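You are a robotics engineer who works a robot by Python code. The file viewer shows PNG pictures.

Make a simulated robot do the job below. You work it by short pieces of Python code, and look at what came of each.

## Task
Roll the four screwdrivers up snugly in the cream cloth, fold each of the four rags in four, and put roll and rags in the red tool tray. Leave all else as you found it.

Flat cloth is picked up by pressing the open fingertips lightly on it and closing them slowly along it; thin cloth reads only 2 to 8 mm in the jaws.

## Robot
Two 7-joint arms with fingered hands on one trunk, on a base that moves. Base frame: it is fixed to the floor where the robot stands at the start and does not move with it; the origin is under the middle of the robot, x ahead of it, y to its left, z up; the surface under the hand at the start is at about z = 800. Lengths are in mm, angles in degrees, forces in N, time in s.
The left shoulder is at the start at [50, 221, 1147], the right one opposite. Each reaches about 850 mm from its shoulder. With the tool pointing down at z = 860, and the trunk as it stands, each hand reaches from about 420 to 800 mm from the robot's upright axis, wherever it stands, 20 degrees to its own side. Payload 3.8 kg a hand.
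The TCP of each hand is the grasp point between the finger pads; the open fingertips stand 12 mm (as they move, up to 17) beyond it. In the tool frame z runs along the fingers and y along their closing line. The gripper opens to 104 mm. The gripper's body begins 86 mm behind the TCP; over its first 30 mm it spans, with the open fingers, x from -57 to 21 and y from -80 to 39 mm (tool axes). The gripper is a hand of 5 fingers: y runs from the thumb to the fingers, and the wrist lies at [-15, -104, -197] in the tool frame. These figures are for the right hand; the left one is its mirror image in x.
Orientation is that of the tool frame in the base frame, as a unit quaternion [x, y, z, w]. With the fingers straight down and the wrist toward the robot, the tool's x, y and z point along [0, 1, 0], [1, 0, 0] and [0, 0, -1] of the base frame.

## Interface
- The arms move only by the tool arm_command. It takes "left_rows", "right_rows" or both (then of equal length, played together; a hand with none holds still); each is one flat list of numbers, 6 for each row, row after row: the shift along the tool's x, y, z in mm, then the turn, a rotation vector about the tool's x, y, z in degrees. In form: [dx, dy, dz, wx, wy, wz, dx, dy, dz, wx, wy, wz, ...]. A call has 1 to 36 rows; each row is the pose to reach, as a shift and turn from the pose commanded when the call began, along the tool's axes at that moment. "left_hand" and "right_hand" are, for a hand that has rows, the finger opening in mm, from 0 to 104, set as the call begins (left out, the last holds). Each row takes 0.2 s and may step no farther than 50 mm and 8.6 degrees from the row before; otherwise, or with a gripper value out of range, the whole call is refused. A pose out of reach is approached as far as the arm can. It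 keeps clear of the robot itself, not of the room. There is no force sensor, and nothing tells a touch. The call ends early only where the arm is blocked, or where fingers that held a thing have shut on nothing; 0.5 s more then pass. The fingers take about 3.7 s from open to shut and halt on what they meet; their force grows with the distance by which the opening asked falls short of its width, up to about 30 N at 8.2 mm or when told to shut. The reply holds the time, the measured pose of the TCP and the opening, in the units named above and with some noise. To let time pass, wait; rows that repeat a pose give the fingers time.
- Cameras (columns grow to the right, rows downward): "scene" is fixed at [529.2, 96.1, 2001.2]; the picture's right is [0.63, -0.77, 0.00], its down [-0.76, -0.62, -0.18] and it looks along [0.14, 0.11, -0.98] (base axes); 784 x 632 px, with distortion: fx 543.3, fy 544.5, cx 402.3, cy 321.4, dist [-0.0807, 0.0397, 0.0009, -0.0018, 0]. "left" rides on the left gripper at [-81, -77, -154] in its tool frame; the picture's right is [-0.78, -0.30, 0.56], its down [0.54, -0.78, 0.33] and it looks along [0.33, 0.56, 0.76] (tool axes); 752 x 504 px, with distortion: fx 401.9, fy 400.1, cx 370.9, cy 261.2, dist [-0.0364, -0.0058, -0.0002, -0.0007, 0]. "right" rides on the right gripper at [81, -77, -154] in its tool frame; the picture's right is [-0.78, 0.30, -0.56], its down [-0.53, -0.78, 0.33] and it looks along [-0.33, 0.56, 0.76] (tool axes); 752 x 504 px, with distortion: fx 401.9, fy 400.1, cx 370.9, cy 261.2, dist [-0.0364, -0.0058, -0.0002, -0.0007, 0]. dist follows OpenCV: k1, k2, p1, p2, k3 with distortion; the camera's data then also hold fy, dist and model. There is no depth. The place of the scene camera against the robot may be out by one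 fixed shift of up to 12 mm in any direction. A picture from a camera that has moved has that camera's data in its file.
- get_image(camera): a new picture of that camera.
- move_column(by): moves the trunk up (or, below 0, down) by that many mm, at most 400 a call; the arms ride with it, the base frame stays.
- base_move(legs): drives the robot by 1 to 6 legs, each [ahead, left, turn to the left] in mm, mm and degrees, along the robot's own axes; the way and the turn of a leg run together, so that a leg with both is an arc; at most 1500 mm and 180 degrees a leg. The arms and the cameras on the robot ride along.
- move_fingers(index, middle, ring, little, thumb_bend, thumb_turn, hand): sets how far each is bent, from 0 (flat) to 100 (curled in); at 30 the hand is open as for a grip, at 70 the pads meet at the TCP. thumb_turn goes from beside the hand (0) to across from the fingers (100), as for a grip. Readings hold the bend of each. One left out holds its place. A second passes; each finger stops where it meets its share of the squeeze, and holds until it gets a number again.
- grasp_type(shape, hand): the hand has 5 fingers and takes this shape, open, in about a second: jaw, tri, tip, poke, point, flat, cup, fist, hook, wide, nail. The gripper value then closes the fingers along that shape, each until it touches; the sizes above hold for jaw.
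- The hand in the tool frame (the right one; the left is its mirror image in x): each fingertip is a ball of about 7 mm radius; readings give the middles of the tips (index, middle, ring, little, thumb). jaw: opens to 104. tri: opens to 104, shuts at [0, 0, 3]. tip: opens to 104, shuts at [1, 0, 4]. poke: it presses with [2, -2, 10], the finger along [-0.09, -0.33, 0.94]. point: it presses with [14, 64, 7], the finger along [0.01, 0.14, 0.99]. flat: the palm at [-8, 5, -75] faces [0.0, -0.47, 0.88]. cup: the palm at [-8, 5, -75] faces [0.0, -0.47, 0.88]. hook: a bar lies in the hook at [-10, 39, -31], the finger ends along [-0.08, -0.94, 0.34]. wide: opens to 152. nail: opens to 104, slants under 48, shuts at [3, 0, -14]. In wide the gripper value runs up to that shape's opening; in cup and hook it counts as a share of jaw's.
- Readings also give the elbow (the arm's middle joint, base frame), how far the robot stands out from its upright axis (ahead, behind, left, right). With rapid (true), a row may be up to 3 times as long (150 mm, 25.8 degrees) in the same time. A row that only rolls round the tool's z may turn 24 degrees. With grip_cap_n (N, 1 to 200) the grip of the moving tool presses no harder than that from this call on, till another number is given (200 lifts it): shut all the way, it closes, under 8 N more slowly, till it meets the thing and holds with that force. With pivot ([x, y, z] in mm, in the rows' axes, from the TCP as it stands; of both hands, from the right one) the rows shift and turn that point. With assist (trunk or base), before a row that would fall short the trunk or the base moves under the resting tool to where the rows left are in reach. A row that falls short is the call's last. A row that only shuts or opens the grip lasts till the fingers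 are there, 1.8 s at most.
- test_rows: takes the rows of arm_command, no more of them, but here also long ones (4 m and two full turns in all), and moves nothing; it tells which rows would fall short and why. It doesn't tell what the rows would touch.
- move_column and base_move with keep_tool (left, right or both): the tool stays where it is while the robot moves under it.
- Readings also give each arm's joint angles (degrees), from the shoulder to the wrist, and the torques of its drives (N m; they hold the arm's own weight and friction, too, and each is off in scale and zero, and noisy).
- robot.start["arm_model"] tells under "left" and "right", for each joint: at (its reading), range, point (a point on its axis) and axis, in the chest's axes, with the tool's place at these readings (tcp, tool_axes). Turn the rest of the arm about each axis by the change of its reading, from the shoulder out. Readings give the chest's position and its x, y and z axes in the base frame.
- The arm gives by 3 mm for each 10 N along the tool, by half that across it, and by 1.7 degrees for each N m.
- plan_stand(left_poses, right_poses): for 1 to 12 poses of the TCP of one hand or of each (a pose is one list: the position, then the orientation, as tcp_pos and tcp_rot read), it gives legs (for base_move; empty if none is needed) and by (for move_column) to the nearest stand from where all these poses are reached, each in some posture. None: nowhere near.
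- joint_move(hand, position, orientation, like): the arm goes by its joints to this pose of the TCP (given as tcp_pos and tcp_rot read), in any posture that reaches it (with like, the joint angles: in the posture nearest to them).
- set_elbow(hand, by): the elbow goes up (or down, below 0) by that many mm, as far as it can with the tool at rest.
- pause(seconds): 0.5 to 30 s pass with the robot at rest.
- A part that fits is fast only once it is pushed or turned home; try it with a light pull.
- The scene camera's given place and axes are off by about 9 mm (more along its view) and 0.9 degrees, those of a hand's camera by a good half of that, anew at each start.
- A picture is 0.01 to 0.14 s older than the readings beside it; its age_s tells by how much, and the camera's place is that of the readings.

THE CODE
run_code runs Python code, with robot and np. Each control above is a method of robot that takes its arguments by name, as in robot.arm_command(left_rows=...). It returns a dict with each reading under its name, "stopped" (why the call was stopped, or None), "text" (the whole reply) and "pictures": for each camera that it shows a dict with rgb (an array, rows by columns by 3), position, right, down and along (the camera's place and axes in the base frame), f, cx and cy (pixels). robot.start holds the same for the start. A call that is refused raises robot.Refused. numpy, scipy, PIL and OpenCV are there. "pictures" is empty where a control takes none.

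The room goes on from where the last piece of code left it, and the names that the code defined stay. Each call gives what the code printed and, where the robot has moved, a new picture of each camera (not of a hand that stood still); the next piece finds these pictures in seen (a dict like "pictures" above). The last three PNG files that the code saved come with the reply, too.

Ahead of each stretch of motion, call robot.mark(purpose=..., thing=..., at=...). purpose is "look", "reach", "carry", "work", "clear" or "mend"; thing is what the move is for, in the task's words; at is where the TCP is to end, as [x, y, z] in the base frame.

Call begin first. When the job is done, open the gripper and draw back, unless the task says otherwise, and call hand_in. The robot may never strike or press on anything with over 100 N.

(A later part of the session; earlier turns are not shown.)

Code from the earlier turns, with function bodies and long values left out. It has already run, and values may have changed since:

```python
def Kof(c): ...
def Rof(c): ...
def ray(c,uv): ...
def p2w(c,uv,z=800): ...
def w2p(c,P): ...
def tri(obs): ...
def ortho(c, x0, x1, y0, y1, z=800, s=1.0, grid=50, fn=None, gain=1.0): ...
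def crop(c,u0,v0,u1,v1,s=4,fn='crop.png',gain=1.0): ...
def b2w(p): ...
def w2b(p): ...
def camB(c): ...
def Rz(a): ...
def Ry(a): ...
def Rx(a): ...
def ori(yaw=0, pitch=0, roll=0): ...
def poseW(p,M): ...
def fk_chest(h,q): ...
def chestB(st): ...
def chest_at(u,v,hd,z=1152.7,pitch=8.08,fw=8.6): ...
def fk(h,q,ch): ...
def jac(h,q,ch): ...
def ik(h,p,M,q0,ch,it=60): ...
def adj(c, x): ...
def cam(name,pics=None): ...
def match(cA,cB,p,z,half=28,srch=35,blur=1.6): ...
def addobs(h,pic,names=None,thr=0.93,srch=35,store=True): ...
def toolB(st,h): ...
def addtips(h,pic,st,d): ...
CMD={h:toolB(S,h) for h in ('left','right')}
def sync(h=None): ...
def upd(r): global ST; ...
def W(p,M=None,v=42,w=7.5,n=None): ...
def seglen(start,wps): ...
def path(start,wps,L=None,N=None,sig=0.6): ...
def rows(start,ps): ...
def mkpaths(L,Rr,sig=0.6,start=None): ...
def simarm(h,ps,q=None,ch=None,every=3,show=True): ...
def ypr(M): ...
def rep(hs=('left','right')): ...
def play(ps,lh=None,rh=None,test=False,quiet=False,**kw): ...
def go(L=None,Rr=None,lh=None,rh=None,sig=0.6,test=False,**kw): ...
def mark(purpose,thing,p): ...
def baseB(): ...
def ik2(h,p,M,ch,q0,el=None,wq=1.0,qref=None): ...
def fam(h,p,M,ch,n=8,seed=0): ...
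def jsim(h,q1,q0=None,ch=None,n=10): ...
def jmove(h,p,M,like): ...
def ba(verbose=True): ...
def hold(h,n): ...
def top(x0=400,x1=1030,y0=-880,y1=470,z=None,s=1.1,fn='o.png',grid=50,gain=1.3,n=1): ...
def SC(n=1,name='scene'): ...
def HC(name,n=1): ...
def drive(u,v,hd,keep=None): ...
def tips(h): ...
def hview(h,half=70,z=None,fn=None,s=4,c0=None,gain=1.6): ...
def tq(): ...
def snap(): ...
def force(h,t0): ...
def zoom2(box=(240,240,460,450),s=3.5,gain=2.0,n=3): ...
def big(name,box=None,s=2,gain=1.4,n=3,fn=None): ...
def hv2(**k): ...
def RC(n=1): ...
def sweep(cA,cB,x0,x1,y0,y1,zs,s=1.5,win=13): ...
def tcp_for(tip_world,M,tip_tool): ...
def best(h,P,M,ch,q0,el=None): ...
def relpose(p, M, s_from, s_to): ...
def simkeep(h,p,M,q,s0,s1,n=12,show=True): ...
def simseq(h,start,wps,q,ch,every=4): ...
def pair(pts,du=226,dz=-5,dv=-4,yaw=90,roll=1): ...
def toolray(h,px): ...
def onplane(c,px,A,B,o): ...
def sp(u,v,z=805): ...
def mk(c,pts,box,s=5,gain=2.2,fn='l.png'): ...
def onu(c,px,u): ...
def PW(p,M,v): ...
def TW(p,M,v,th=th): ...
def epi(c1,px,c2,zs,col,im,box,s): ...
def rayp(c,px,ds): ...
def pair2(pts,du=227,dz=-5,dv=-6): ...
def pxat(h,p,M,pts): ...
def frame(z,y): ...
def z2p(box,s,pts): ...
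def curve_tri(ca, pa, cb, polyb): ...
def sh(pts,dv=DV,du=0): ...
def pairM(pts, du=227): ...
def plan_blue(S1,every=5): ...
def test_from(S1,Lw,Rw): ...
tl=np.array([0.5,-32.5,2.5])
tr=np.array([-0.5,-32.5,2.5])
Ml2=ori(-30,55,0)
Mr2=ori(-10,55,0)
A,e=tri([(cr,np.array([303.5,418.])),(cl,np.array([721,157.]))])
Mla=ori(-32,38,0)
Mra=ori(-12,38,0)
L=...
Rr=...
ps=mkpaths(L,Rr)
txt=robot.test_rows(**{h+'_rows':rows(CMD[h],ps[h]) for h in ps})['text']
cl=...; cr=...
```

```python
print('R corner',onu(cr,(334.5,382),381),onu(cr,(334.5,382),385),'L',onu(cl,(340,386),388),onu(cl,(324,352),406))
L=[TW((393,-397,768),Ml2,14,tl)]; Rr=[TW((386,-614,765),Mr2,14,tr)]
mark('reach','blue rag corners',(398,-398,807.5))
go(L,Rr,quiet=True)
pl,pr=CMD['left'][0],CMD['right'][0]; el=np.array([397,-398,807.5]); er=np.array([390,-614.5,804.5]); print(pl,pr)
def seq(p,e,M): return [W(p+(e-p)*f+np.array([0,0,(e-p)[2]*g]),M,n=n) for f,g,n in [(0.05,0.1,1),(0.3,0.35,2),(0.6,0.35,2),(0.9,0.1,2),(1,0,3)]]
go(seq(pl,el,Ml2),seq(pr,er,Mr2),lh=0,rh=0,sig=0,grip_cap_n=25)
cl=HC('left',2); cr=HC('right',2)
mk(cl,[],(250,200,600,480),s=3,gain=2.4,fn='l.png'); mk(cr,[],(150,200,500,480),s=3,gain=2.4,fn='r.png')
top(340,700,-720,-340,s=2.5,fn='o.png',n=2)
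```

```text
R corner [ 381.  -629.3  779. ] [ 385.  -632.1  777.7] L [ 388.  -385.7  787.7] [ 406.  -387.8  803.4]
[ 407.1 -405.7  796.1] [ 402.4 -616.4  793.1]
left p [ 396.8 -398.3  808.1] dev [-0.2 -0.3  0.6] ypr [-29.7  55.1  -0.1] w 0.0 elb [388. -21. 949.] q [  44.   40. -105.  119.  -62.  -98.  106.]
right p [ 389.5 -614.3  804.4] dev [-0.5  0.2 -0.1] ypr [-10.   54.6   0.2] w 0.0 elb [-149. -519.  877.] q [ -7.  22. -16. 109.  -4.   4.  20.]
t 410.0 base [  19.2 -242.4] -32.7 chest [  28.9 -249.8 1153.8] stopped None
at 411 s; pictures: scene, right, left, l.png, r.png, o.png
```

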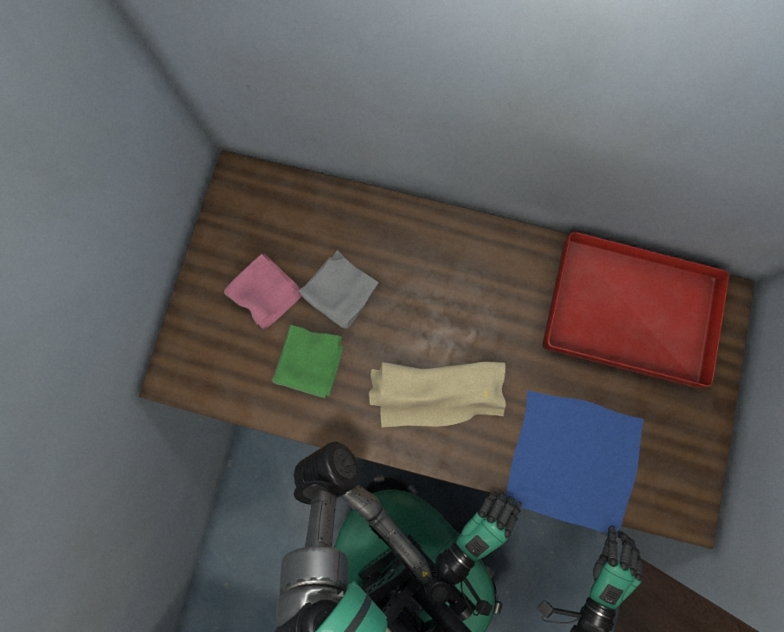

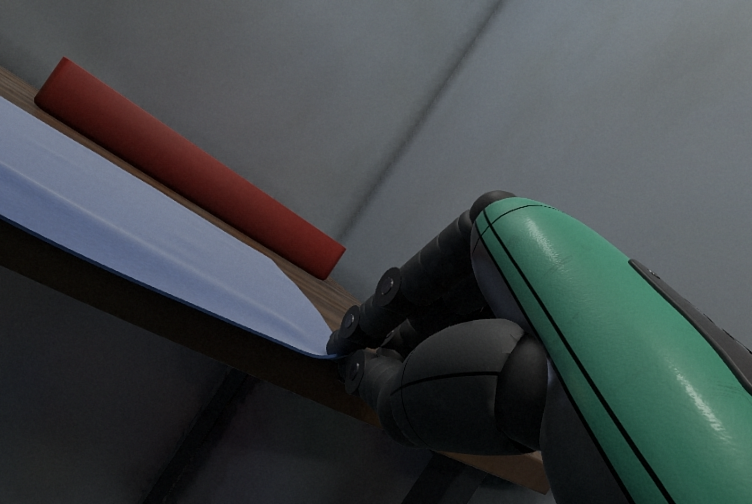

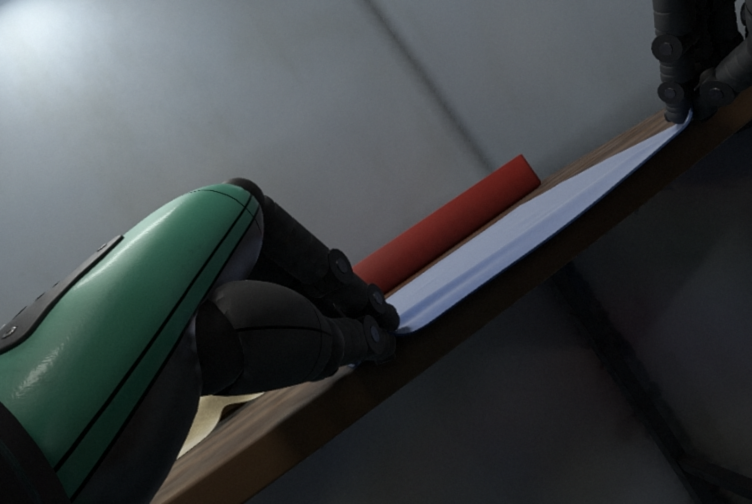

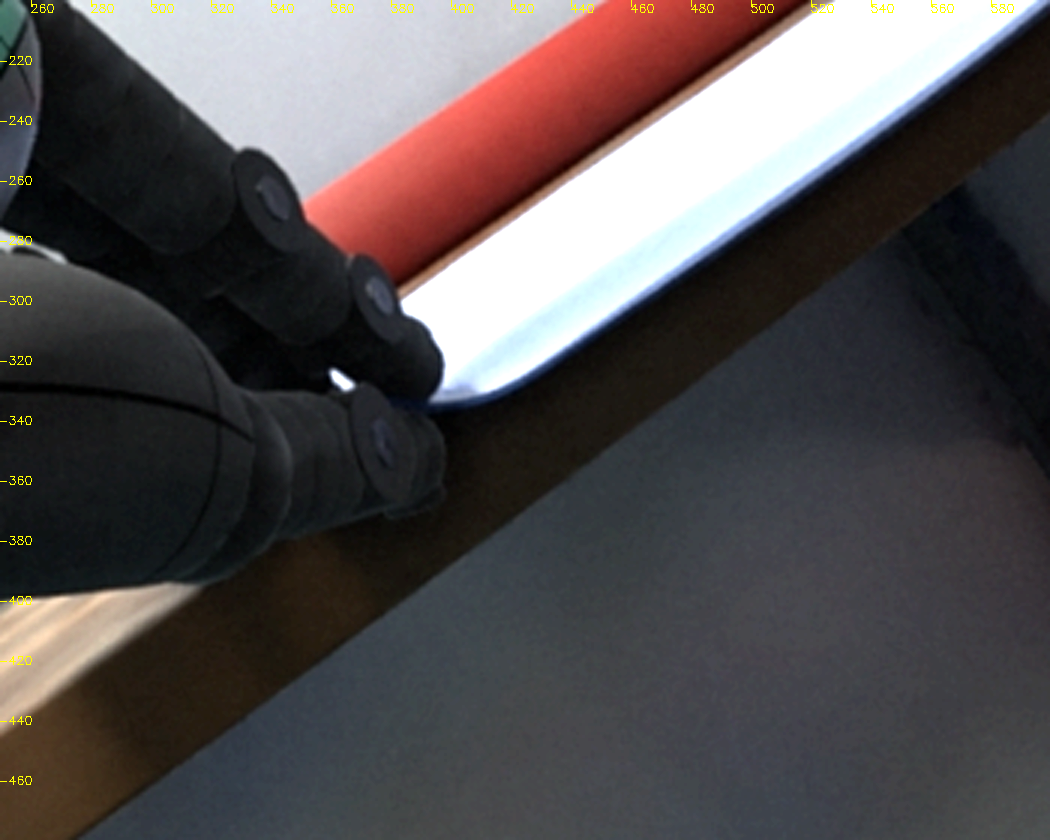

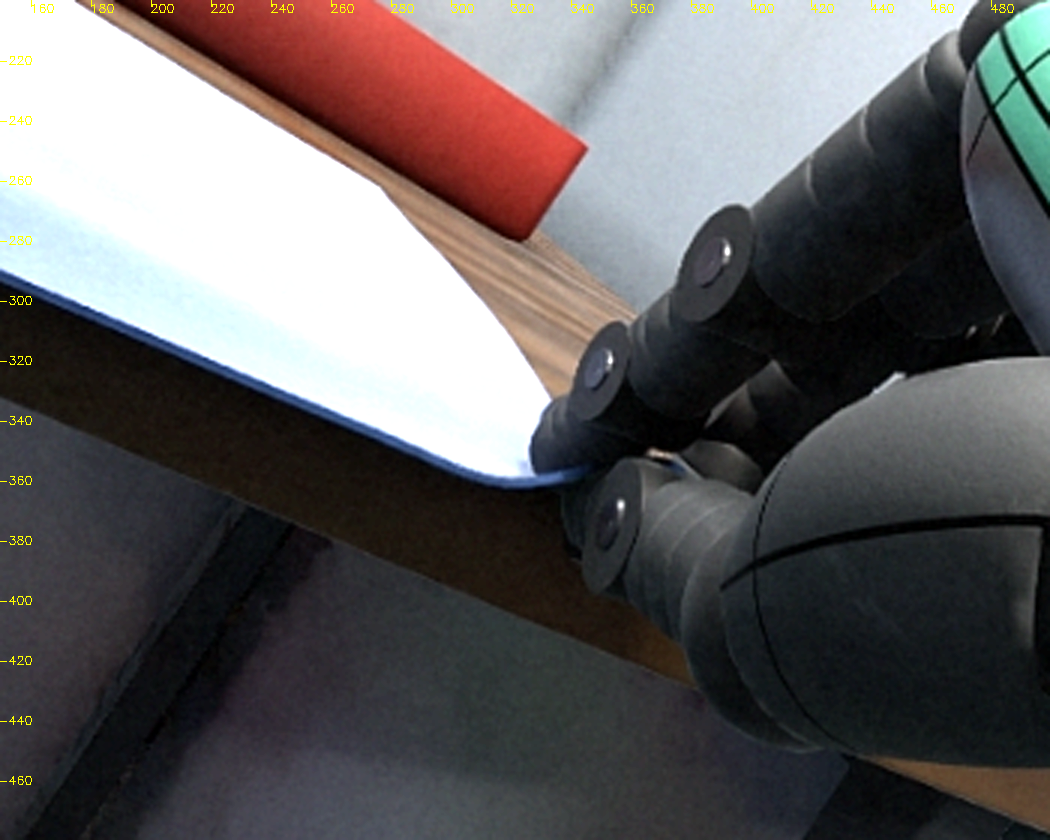

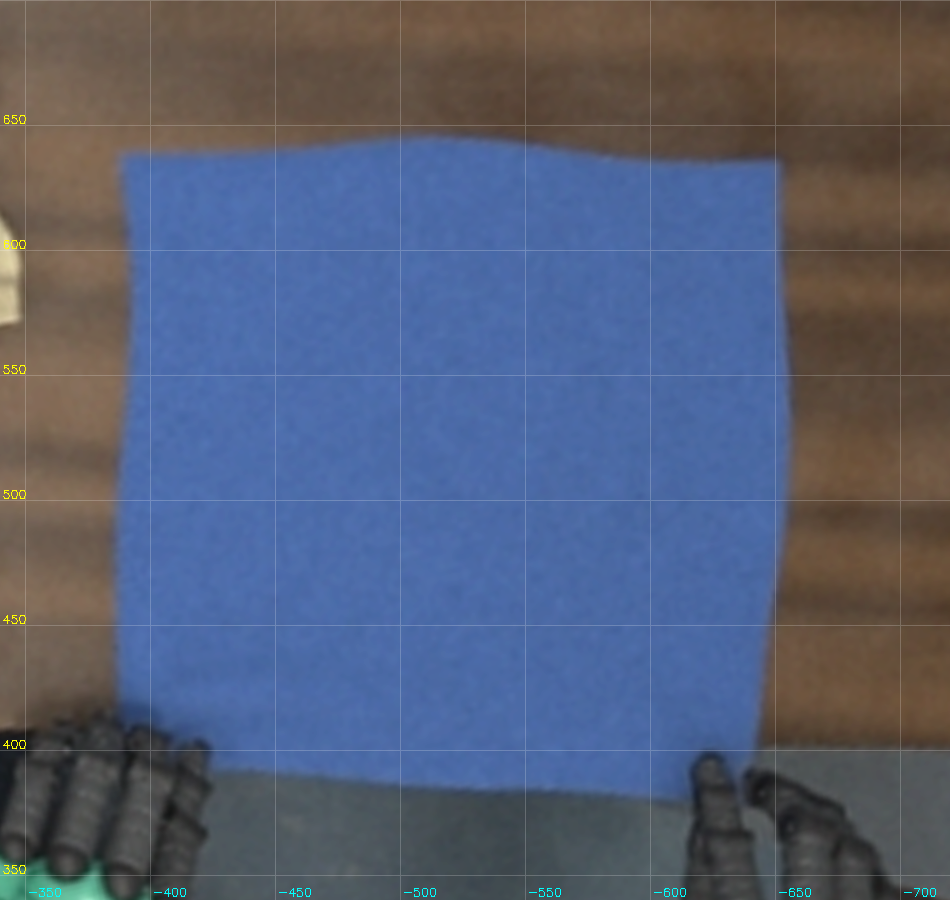

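```python
def pairC(pts):
    L=[];Rr=[]
    for u,v,z,phi,d,yl,pl,rl,yr,pr,rr,s in pts:
        e=np.array([np.cos(np.radians(phi)),np.sin(np.radians(phi)),0])*d/2
        L.append(W(np.array([u,v,z+1.7])+e,ori(yl,pl,rl),v=s)); Rr.append(W(np.array([u,v,z-1.7])-e,ori(yr,pr,rr),v=s))
    return L,Rr
L,Rr=pairC([(398,-506,830,88,214,-30,53,0,-10,53,0,14),(435,-506,885,88,212,-30,47,0,-10,50,0,26),(495,-500,985,76,210,-35,42,-2,-18,48,2,32),(520,-468,1062,46,210,-55,38,-4,-40,46,4,32),(512,-432,1086,16,212,-76,35,-6,-62,44,5,28),(504,-420,1088,0,215,-85,35,-6,-72,42,6,22)])
l2,r2=pairC([(504,-428,1058,0,215,-85,32,-6,-74,40,5,20),(504,-478,1036,0,215,-85,28,-6,-76,36,5,25),(504,-558,994,0,215,-83,25,-6,-80,30,5,30),(504,-635,940,0,215,-80,25,-6,-82,26,5,30),(504,-641,905,0,215,-80,27,-6,-84,26,5,20),(503,-608,912,0,215,-84,28,-6,-85,28,5,25),(502,-562,895,0,215,-86,32,-6,-85,32,5,28),(502,-520,820,0,215,-86,41,-6,-85,41,5,22)])
test_from(baseB(),L+l2,Rr+r2)
ps=mkpaths(L,Rr); simarm('left',ps['left']); simarm('right',ps['right']);
```

```text
right hand would fall short: row 6, 7, 8 (row 6: the arm would meet the robot's body; short by 27.0 mm and 6.0 degrees; the last pose is in reach with the trunk moved by -50.0 mm; with assist the robot looks for a place from which the rows are in reach)
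left 0 [ 398.6 -398.3  815.3] q [  45.   41. -104.  121.  -61.  -97.  105.] err 0.0 0.0 elb [391. -18. 953.] wr [ 214. -275.  845.]
left 3 [ 427.  -399.7  869.1] q [ 51.  48. -98. 132. -48. -93.  98.] err 0.0 0.0 elb [411.  -0. 986.] wr [ 246. -278.  920.]
left 6 [ 482.7 -399.   940.6] q [ 61.  60. -87. 141. -26. -81.  93.] err 0.0 0.0 elb [ 428.   38. 1047.] wr [ 314. -269. 1009.]
left 9 [ 545.2 -396.2 1013.1] q [ 74.  74. -77. 138.   2. -53.  85.] err 0.0 0.0 elb [ 415.   89. 1111.] wr [ 407. -240. 1094.]
left 12 [ 597.7 -395.1 1069.2] q [ 92.  78. -81. 120.  61. -22.  34.] err 0.0 0.0 elb [ 407.  102. 1144.] wr [ 524. -205. 1162.]
left 15 [ 612.8 -407.3 1087.7] q [ 94.  70. -79. 100. 128. -32. -35.] err 0.0 0.0 elb [ 431.   69. 1146.] wr [ 607. -207. 1187.]
left 17 [ 611.5 -420.  1089.7] q [ 92.  65. -76.  93. 136. -40. -45.] err 0.0 0.0 elb [ 444.   47. 1140.] wr [ 630. -220. 1189.]
right 0 [ 391.4 -614.   812.2] q [ -7.  22. -16. 110.  -4.   3.  21.] err 0.1 0.0 elb [-149. -520.  877.] wr [ 171. -590.  842.]
right 3 [ 419.3 -612.2  865.7] q [  1.  25. -20. 117.  -2. -13.  22.] err 0.0 0.0 elb [-125. -550.  878.] wr [ 201. -589.  909.]
right 6 [ 451.9 -606.5  937.2] q [ 11.  20. -22. 122.  -2. -32.  22.] err 0.0 0.0 elb [ -71. -554.  872.] wr [ 237. -571.  988.]
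right 9 [ 461.8 -581.8 1009.7] q [ 17.   5. -26. 127. -19. -53.  23.] err 0.1 0.0 elb [  -3. -505.  864.] wr [ 257. -511. 1066.]
right 12 [ 437.9 -523.2 1065.8] q [ 19. -15. -42. 127. -56. -73.  30.] err 0.2 0.0 elb [  53. -418.  880.] wr [ 267. -392. 1128.]
right 15 [ 407.1 -451.5 1084.3] q [  32.  -20.  -59.  114.  -76. -104.   42.] err 0.1 0.0 elb [ 112. -418.  913.] wr [ 286. -277. 1154.]
right 16 [ 400.4 -431.8 1085.7] q [  29.  -20.  -62.  114.  -81. -104.   45.] err 9.7 4.4 elb [ 103. -411.  907.] wr [ 279. -260. 1141.]
right 17 [ 396.5 -420.  1086.3] q [  28.  -20.  -64.  113.  -83. -104.   47.] err 15.6 7.1 elb [  97. -406.  904.] wr [ 274. -250. 1134.]
at 411 s; pictures: scene
```

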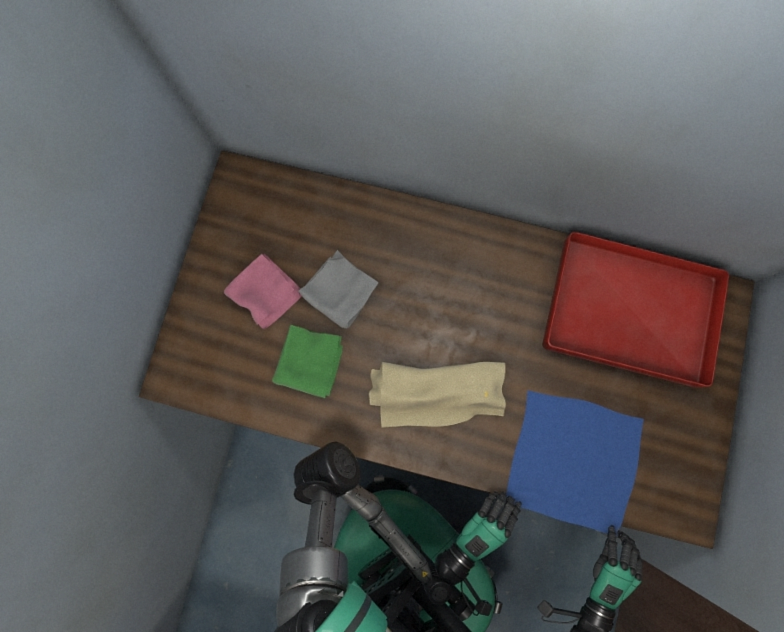

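```python
L,Rr=pairC([(398,-506,830,88,214,-30,53,0,-10,53,0,14),(435,-506,885,88,212,-30,47,0,-10,50,0,26),(498,-502,985,76,210,-35,42,-2,-18,48,2,32),(522,-475,1062,46,210,-55,38,-4,-35,48,4,32),(512,-446,1086,16,212,-76,35,-6,-52,50,6,28),(504,-436,1086,0,215,-85,35,-6,-60,50,8,22)])
l2,r2=pairC([(504,-442,1058,0,215,-85,32,-6,-60,48,5,20),(504,-490,1036,0,215,-85,28,-6,-66,42,5,25),(504,-568,994,0,215,-83,25,-6,-74,33,5,30),(504,-644,940,0,215,-80,25,-6,-80,26,5,30),(504,-650,905,0,215,-80,27,-6,-82,26,5,20),(503,-617,912,0,215,-84,28,-6,-84,28,5,25),(502,-572,895,0,215,-86,32,-6,-85,32,5,28),(502,-530,820,0,215,-86,41,-6,-84,41,5,22)])
test_from(baseB(),L+l2,Rr+r2)
ps=mkpaths(L+l2[:5],Rr+r2[:5]); print(len(ps['left']), robot.test_rows(**{h+'_rows':rows(CMD[h],ps[h][:36]) for h in ps})['text'].split('\n')[0])
```

```text
every row is in reach
30 every row is in reach
at 411 s; pictures: scene
```

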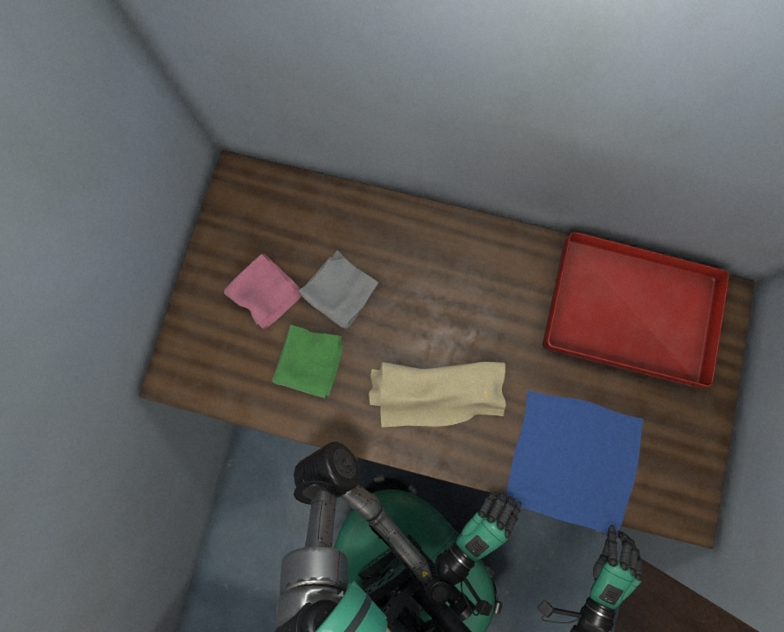

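```python
mark('work','blue rag',L[-1]['p'])
go(L,Rr)
big('scene',box=(480,350,720,600),s=4,gain=1.6,fn='s.png')
```

```text
left p [ 610.4 -436.1 1088.1] dev [-1.1 -0.1  0.4] ypr [-84.8  35.4  -6.1] w 0.0 elb [ 449.   34. 1127.] q [ 87.  62. -70.  93. 130. -40. -42.]
right p [ 397.1 -435.9 1084.1] dev [ 0.6  0.1 -0.2] ypr [-60.1  49.9   8.2] w 0.0 elb [ 134. -505.  930.] q [  47.   -7.  -70.  120.  -63. -115.   51.]
t 415.7 base [  19.2 -242.4] -32.7 chest [  29.3 -249.7 1153.4] stopped None
at 416 s; pictures: scene, right, left, s.png
```

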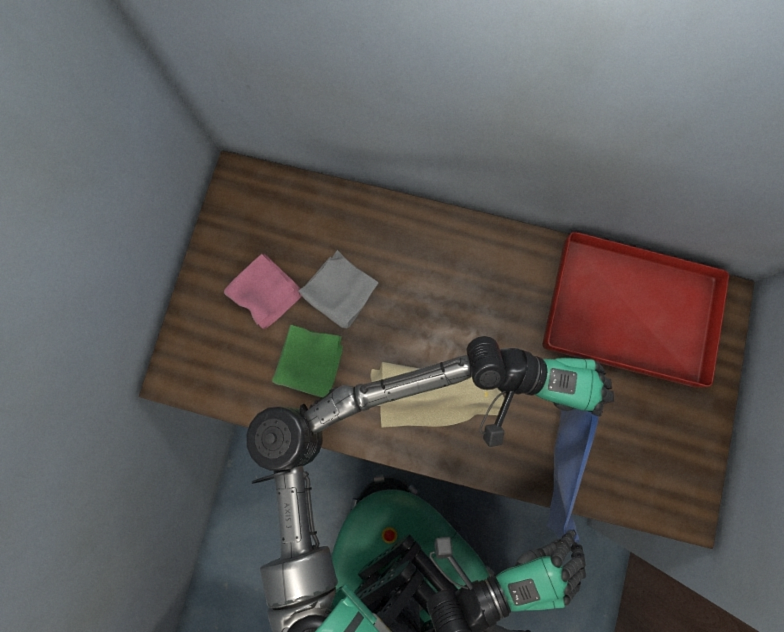

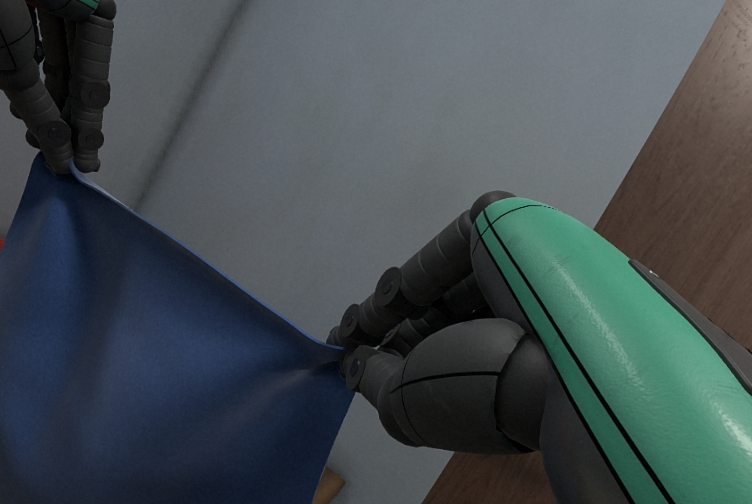

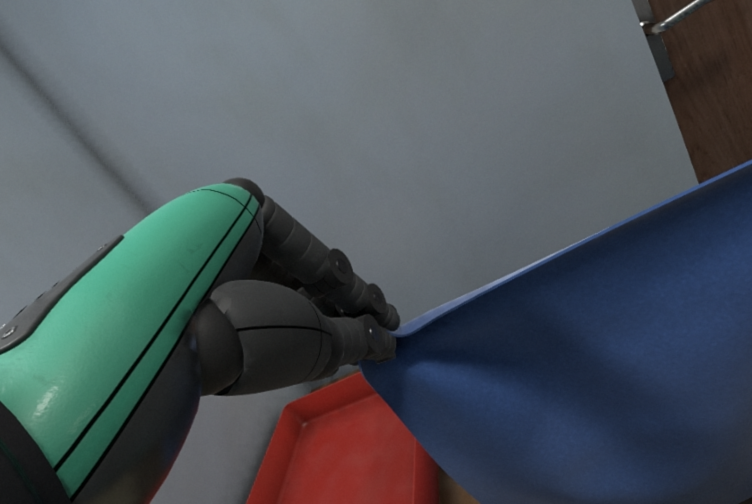

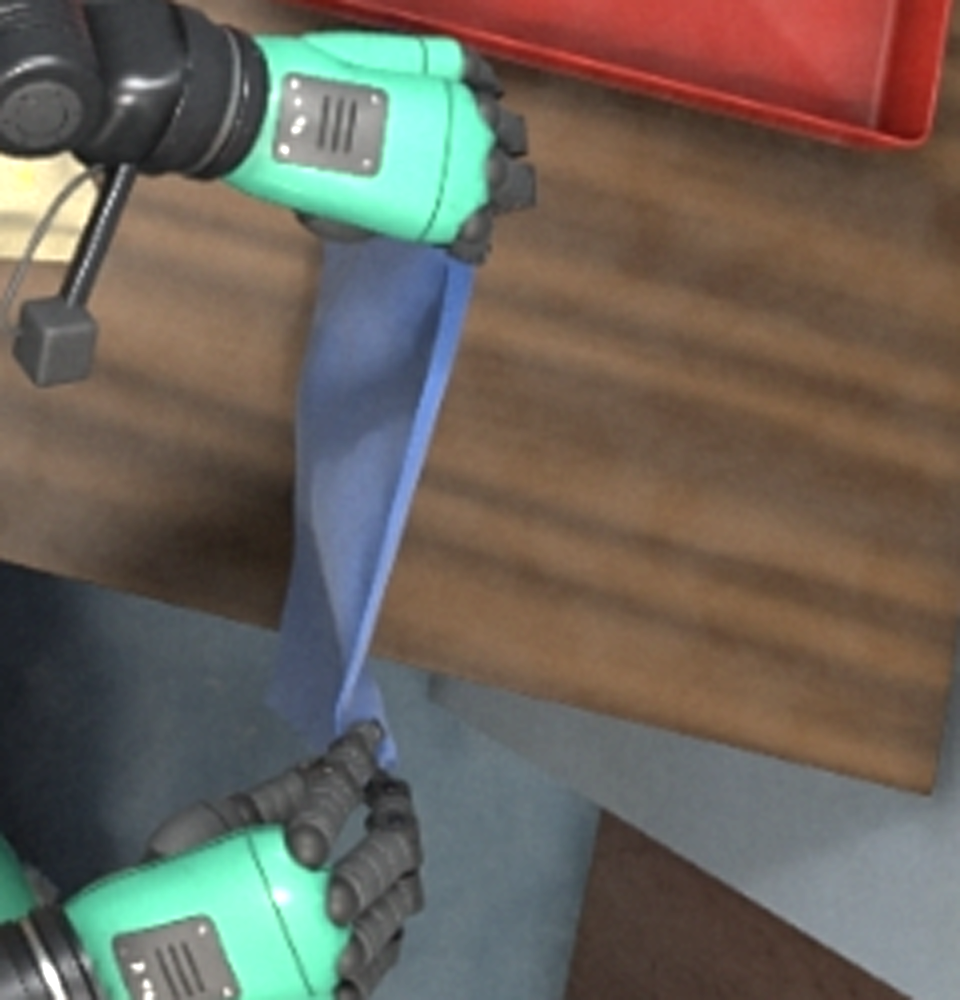

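```python
L,Rr=pairC([(503,-442,1066,0,216,-85,32,-6,-60,48,5,20),(503,-490,1043,0,216,-85,28,-6,-66,42,5,25),(503,-568,1000,0,216,-83,25,-6,-74,33,5,30),(503,-644,944,0,216,-80,25,-6,-80,26,5,30),(503,-650,908,0,216,-80,27,-6,-82,26,5,20)])
ps=mkpaths(L,Rr); txt=robot.test_rows(**{h+'_rows':rows(CMD[h],ps[h]) for h in ps})['text']; print(txt.split('\n')[0])
if 'every row' in txt:
    mark('work','blue rag',L[-1]['p'])
    go(L,Rr)
    top(340,720,-780,-400,s=2.5,fn='o.png',n=2)
```

```text
every row is in reach
left p [ 610.6 -650.4  910. ] dev [-0.4 -0.4  0.3] ypr [-79.9  27.   -6. ] w 0.0 elb [ 448. -183. 1071.] q [ 81.  18. -77.  51. 114. -29. -40.]
right p [ 394.8 -650.4  906.9] dev [-0.2 -0.4  0.6] ypr [-82.1  26.    5. ] w 0.0 elb [  51. -529.  885.] q [  30.    4.  -38.  108.  -48. -104.   66.]
t 420.7 base [  19.2 -242.4] -32.7 chest [  29.1 -249.9 1154. ] stopped None
at 421 s; pictures: scene, right, left, o.png
```

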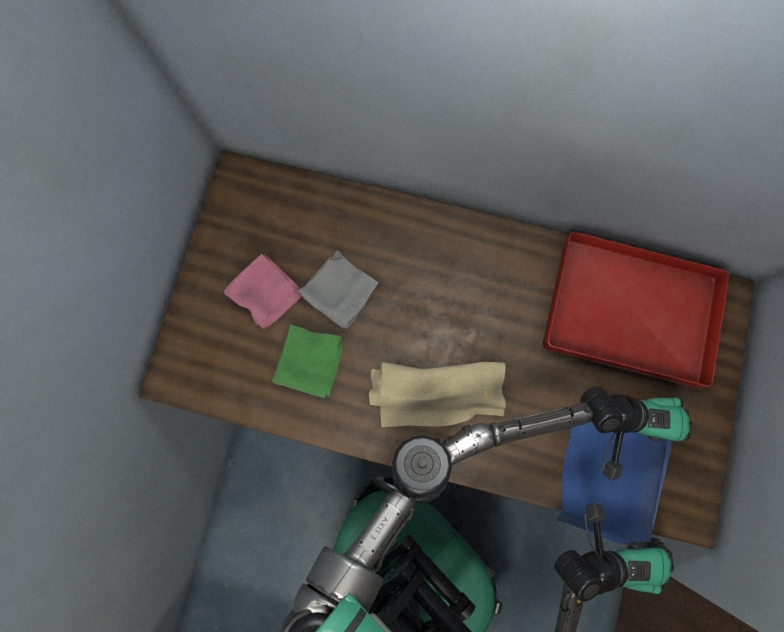

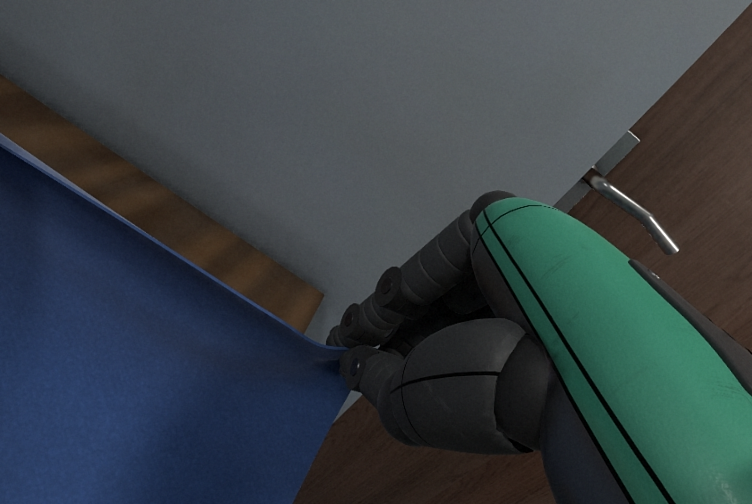

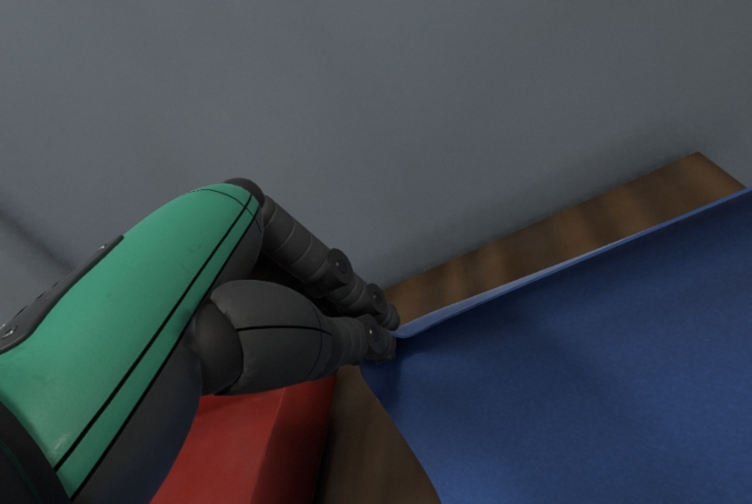

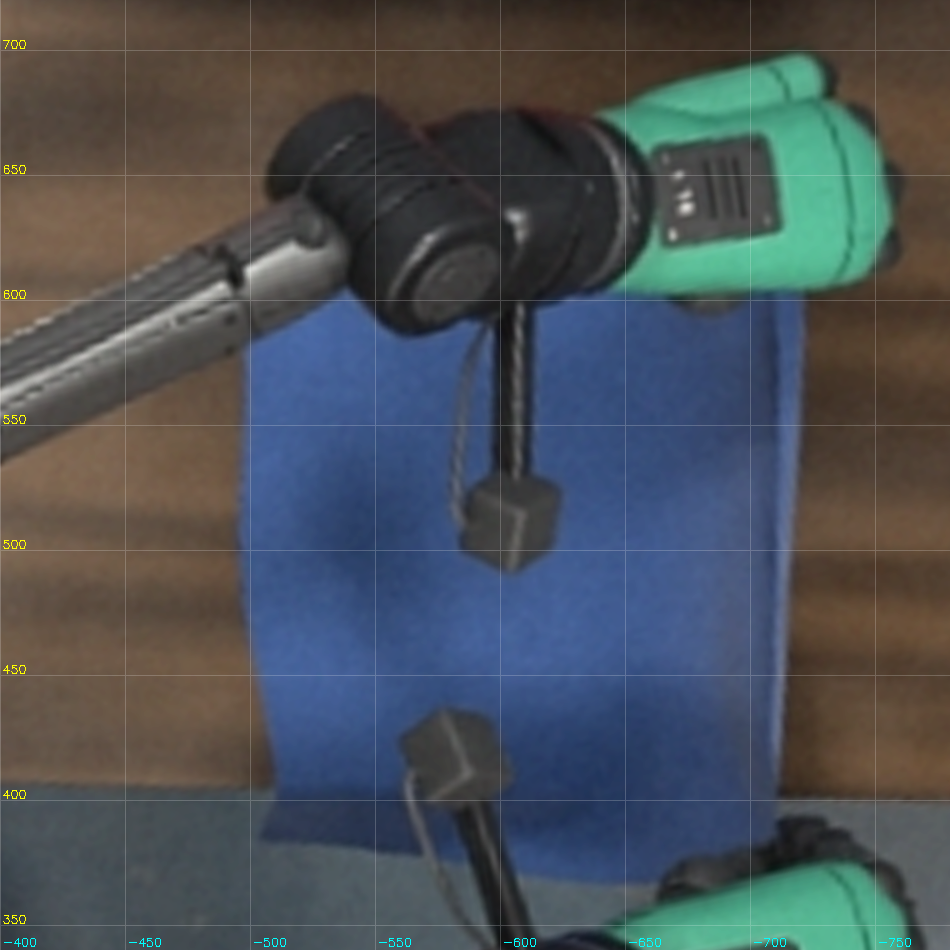

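```python
L=[W((612,-616,914),ori(-84,28,-6),v=25),W((613,-562,897),ori(-86,32,-6),v=28),W((613,-528,860),ori(-86,35,-6),v=22),W((613,-516,827),ori(-86,38,-6),v=16)]
Rr=[W((396,-620,911),ori(-84,28,5),v=25),W((397,-573,894),ori(-85,32,5),v=28),W((397,-542,857),ori(-85,35,5),v=22),W((397,-531,824),ori(-85,38,5),v=16)]
ps=mkpaths(L,Rr); txt=robot.test_rows(**{h+'_rows':rows(CMD[h],ps[h]) for h in ps})['text']; print(txt.split('\n')[0])
if 'every row' in txt:
    mark('work','blue rag',L[-1]['p'])
    go(L,Rr)
    top(340,700,-700,-420,s=3,fn='o.png',n=2)
    big('left',s=1.3,gain=2,fn='l.png'); big('right',s=1.3,gain=2,fn='r.png')
```

```text
every row is in reach
left p [ 612.8 -515.6  827.2] dev [-0.2  0.4  0.2] ypr [-86.3  37.9  -5.9] w 0.0 elb [425. -66. 985.] q [ 54.  35. -54.  64. 133. -37. -80.]
right p [ 397.7 -531.4  825.4] dev [ 0.7 -0.4  1.4] ypr [-85.2  37.9   5.1] w 0.0 elb [  61. -492.  882.] q [  29.   -2.  -62.   89.  -60. -113.   89.]
t 423.1 base [  19.2 -242.4] -32.7 chest [  29.  -249.7 1153.7] stopped None
at 423 s; pictures: scene, right, left, o.png, l.png, r.png
```

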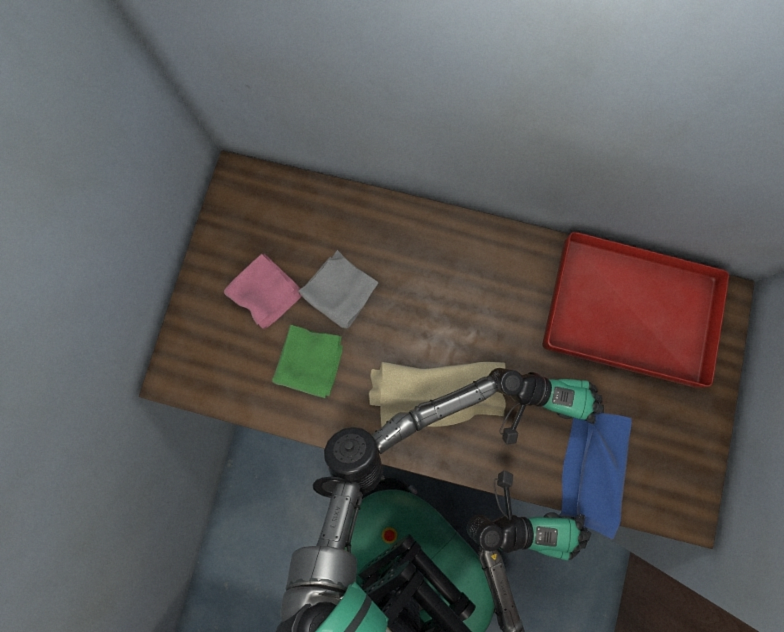

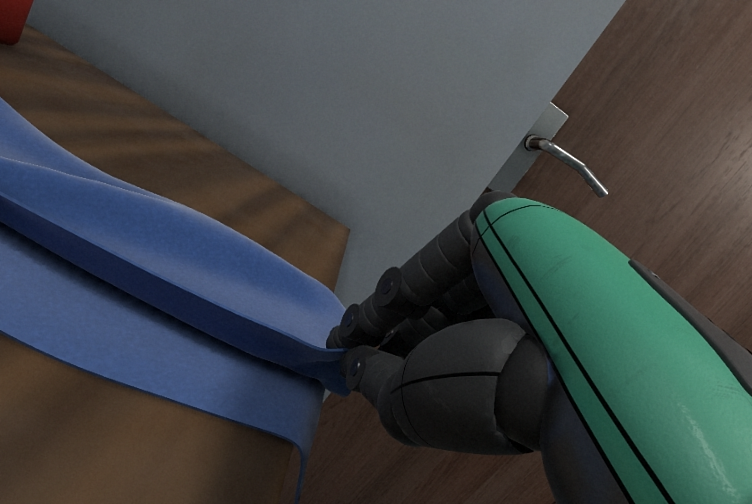

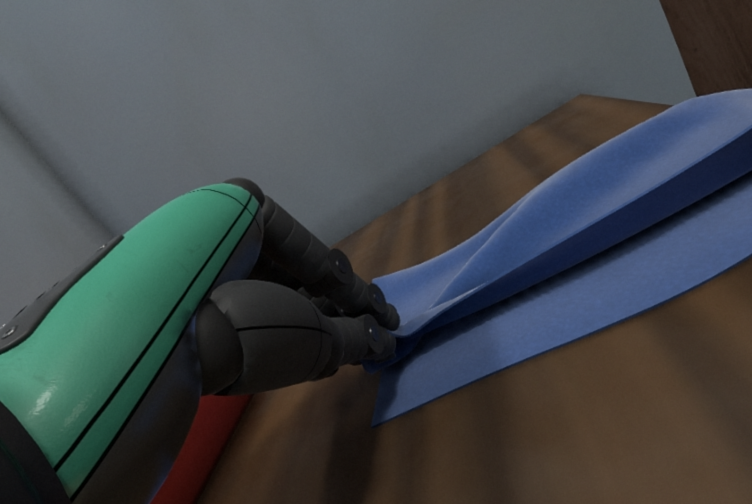

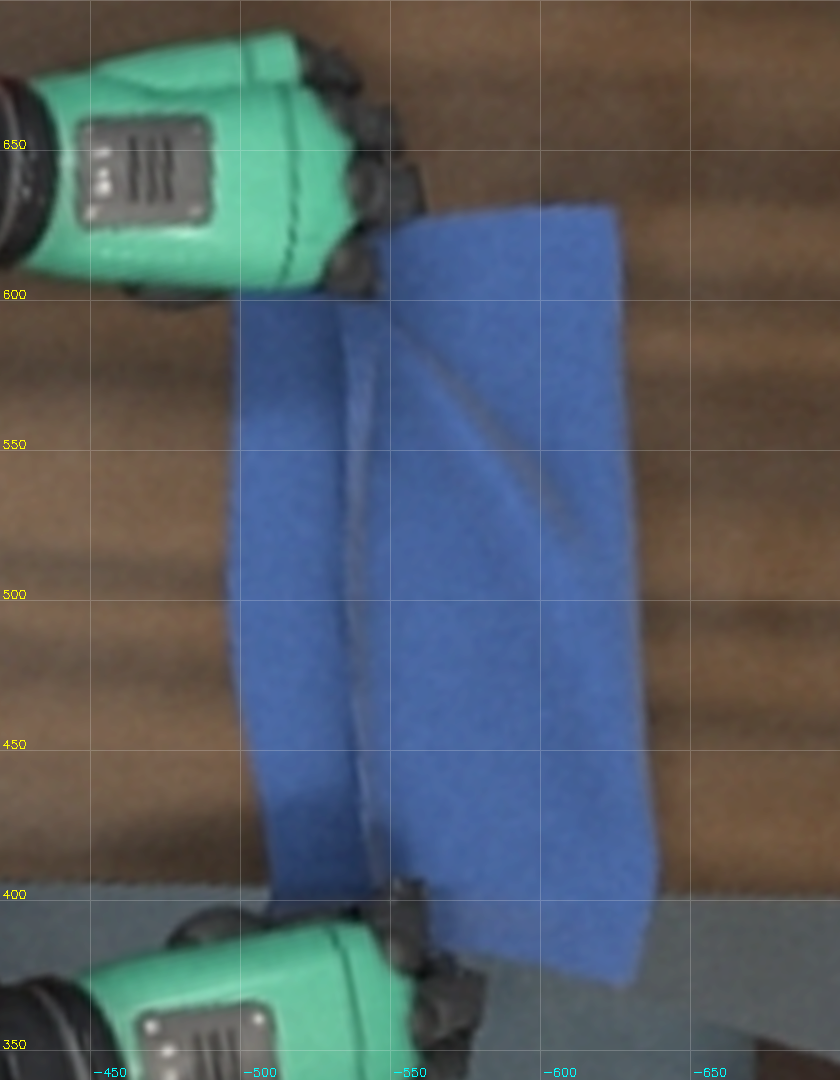

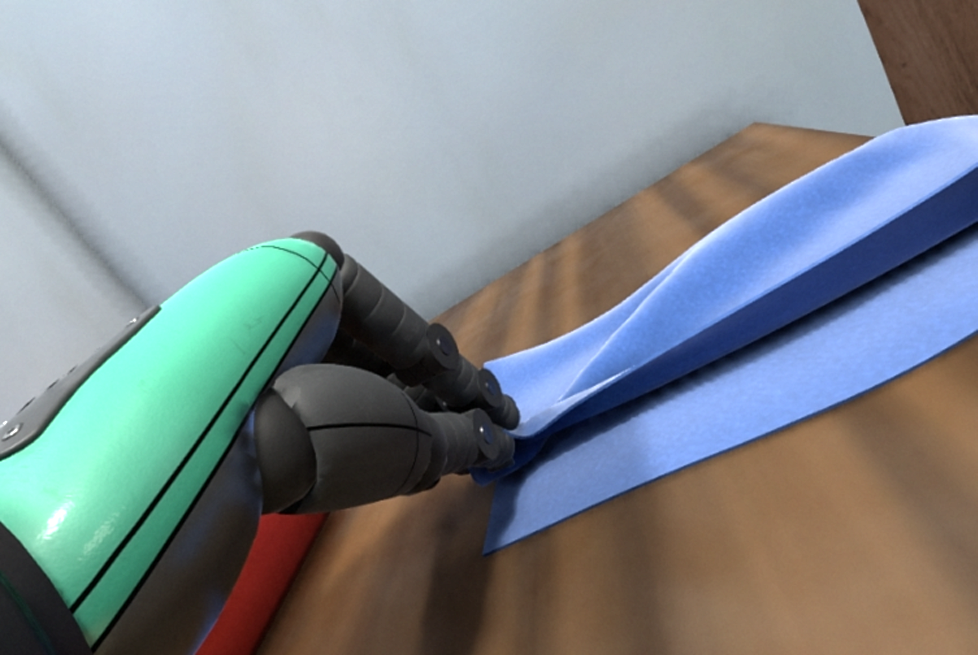

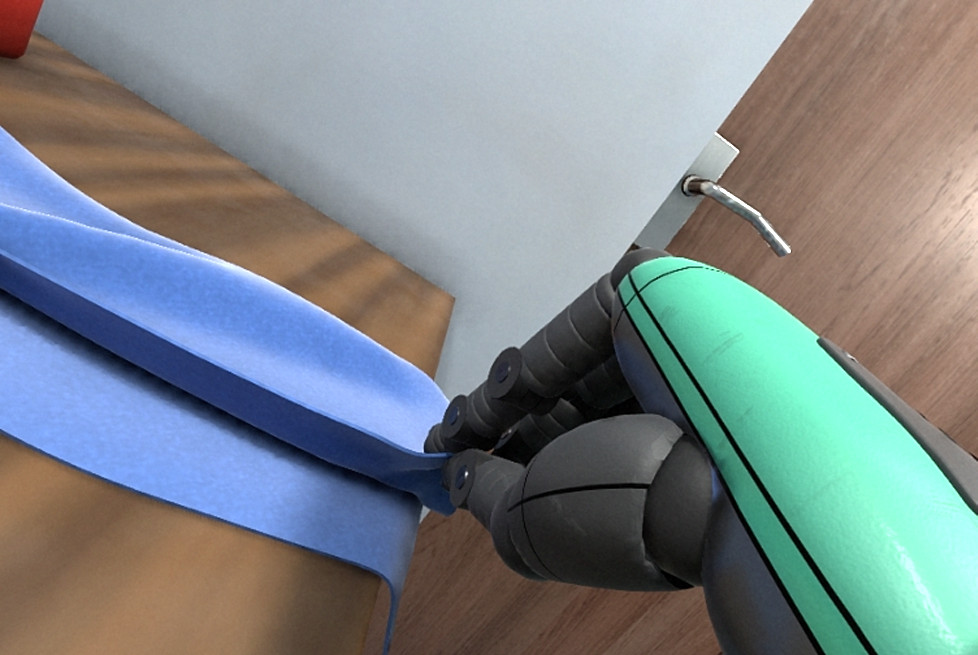

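```python
cl=HC('left',2); cr=HC('right',2); cs=HC('scene',2)
print('lower far corner/edge (L)',p2w(cl,np.array([[372,427],[381,372],[500,365],[650,311],[751,258]],float),799).round(1).tolist())
print('lower edge (R)',p2w(cr,np.array([[0,332],[100,376],[200,409],[290,442]],float),796).round(1).tolist())
print('hang',[onu(cr,p,392).round(1) for p in [(303,470),(298,503)]])
print('top edge L',[onplane(cl,p,CMD['left'][0]+[0,0,50],CMD['right'][0],CMD['left'][0]).round(1) for p in [(470,303),(600,238),(751,152)]])
print(tips('left'))
```

```text
lower far corner/edge (L) [[628.8, -491.9, 799.0], [627.7, -528.1, 799.0], [567.0, -496.7, 799.0], [510.6, -491.0, 799.0], [474.4, -494.4, 799.0]]
lower edge (R) [[508.8, -482.5, 796.0], [477.7, -485.9, 796.0], [444.8, -493.2, 796.0], [409.3, -499.0, 796.0]]
hang [array([ 392. , -513. ,  772.5]), array([ 392. , -495.5,  773.9])]
top edge L [array([ 567.5, -519.2,  817.6]), array([ 508.8, -523.2,  815.5]), array([ 446.5, -527.6,  816.6])]
[[ 605.1 -523.1  827.3]
 [ 625.2 -516.4  822.8]
 [ 641.1 -516.4  823.7]
 [ 655.2 -508.7  835.1]
 [ 611.5 -515.2  821.5]]
at 423 s; pictures: none, as the robot has not moved
```

```python
L=[W((613,-502,818),ori(-86,40,-6),v=10),W((613,-501,809.5),ori(-86,40,-6),v=5),W((613,-501,809.5),ori(-86,40,-6),n=1),W((627,-501,809.5),ori(-86,40,-6),v=6)]
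Rr=[W((397,-518,818),ori(-84,40,5),v=10),W((397,-517,814),ori(-84,40,5),v=5),W((397,-517,814),ori(-84,40,5),n=1),W((411,-517,814),ori(-84,40,5),v=6)]
ps=mkpaths(L,Rr,0.4); txt=robot.test_rows(**{h+'_rows':rows(CMD[h],ps[h]) for h in ps})['text']; print(txt.split('\n')[0])
if 'every row' in txt:
    mark('work','blue rag',L[-1]['p'])
    go(L,Rr,sig=0.4)
    print(tips('left'))
    top(340,700,-700,-420,s=3,fn='o.png',n=2)
    big('left',s=1.3,gain=2,fn='l.png'); big('right',s=1.3,gain=2,fn='r.png')
```

```text
every row is in reach
left p [ 625.4 -501.3  814.9] dev [-1.6 -0.3  5.4] ypr [-86.3  40.1  -5.9] w 0.0 elb [419. -72. 976.] q [ 52.  33. -50.  59. 136. -42. -88.]
right p [ 410.9 -516.9  814.5] dev [-0.1  0.1  0.5] ypr [-84.1  40.    5.2] w 0.0 elb [  80. -493.  892.] q [  34.   -3.  -67.   82.  -56. -115.   94.]
t 426.0 base [  19.2 -242.4] -32.7 chest [  27.9 -249.2 1154.3] stopped None
[[ 617.7 -508.7  815.4]
 [ 637.8 -502.3  810.6]
 [ 653.7 -502.3  811.5]
 [ 667.7 -494.1  822.6]
 [ 624.4 -501.6  810.7]]
at 427 s; pictures: scene, right, left, o.png, l.png, r.png
```

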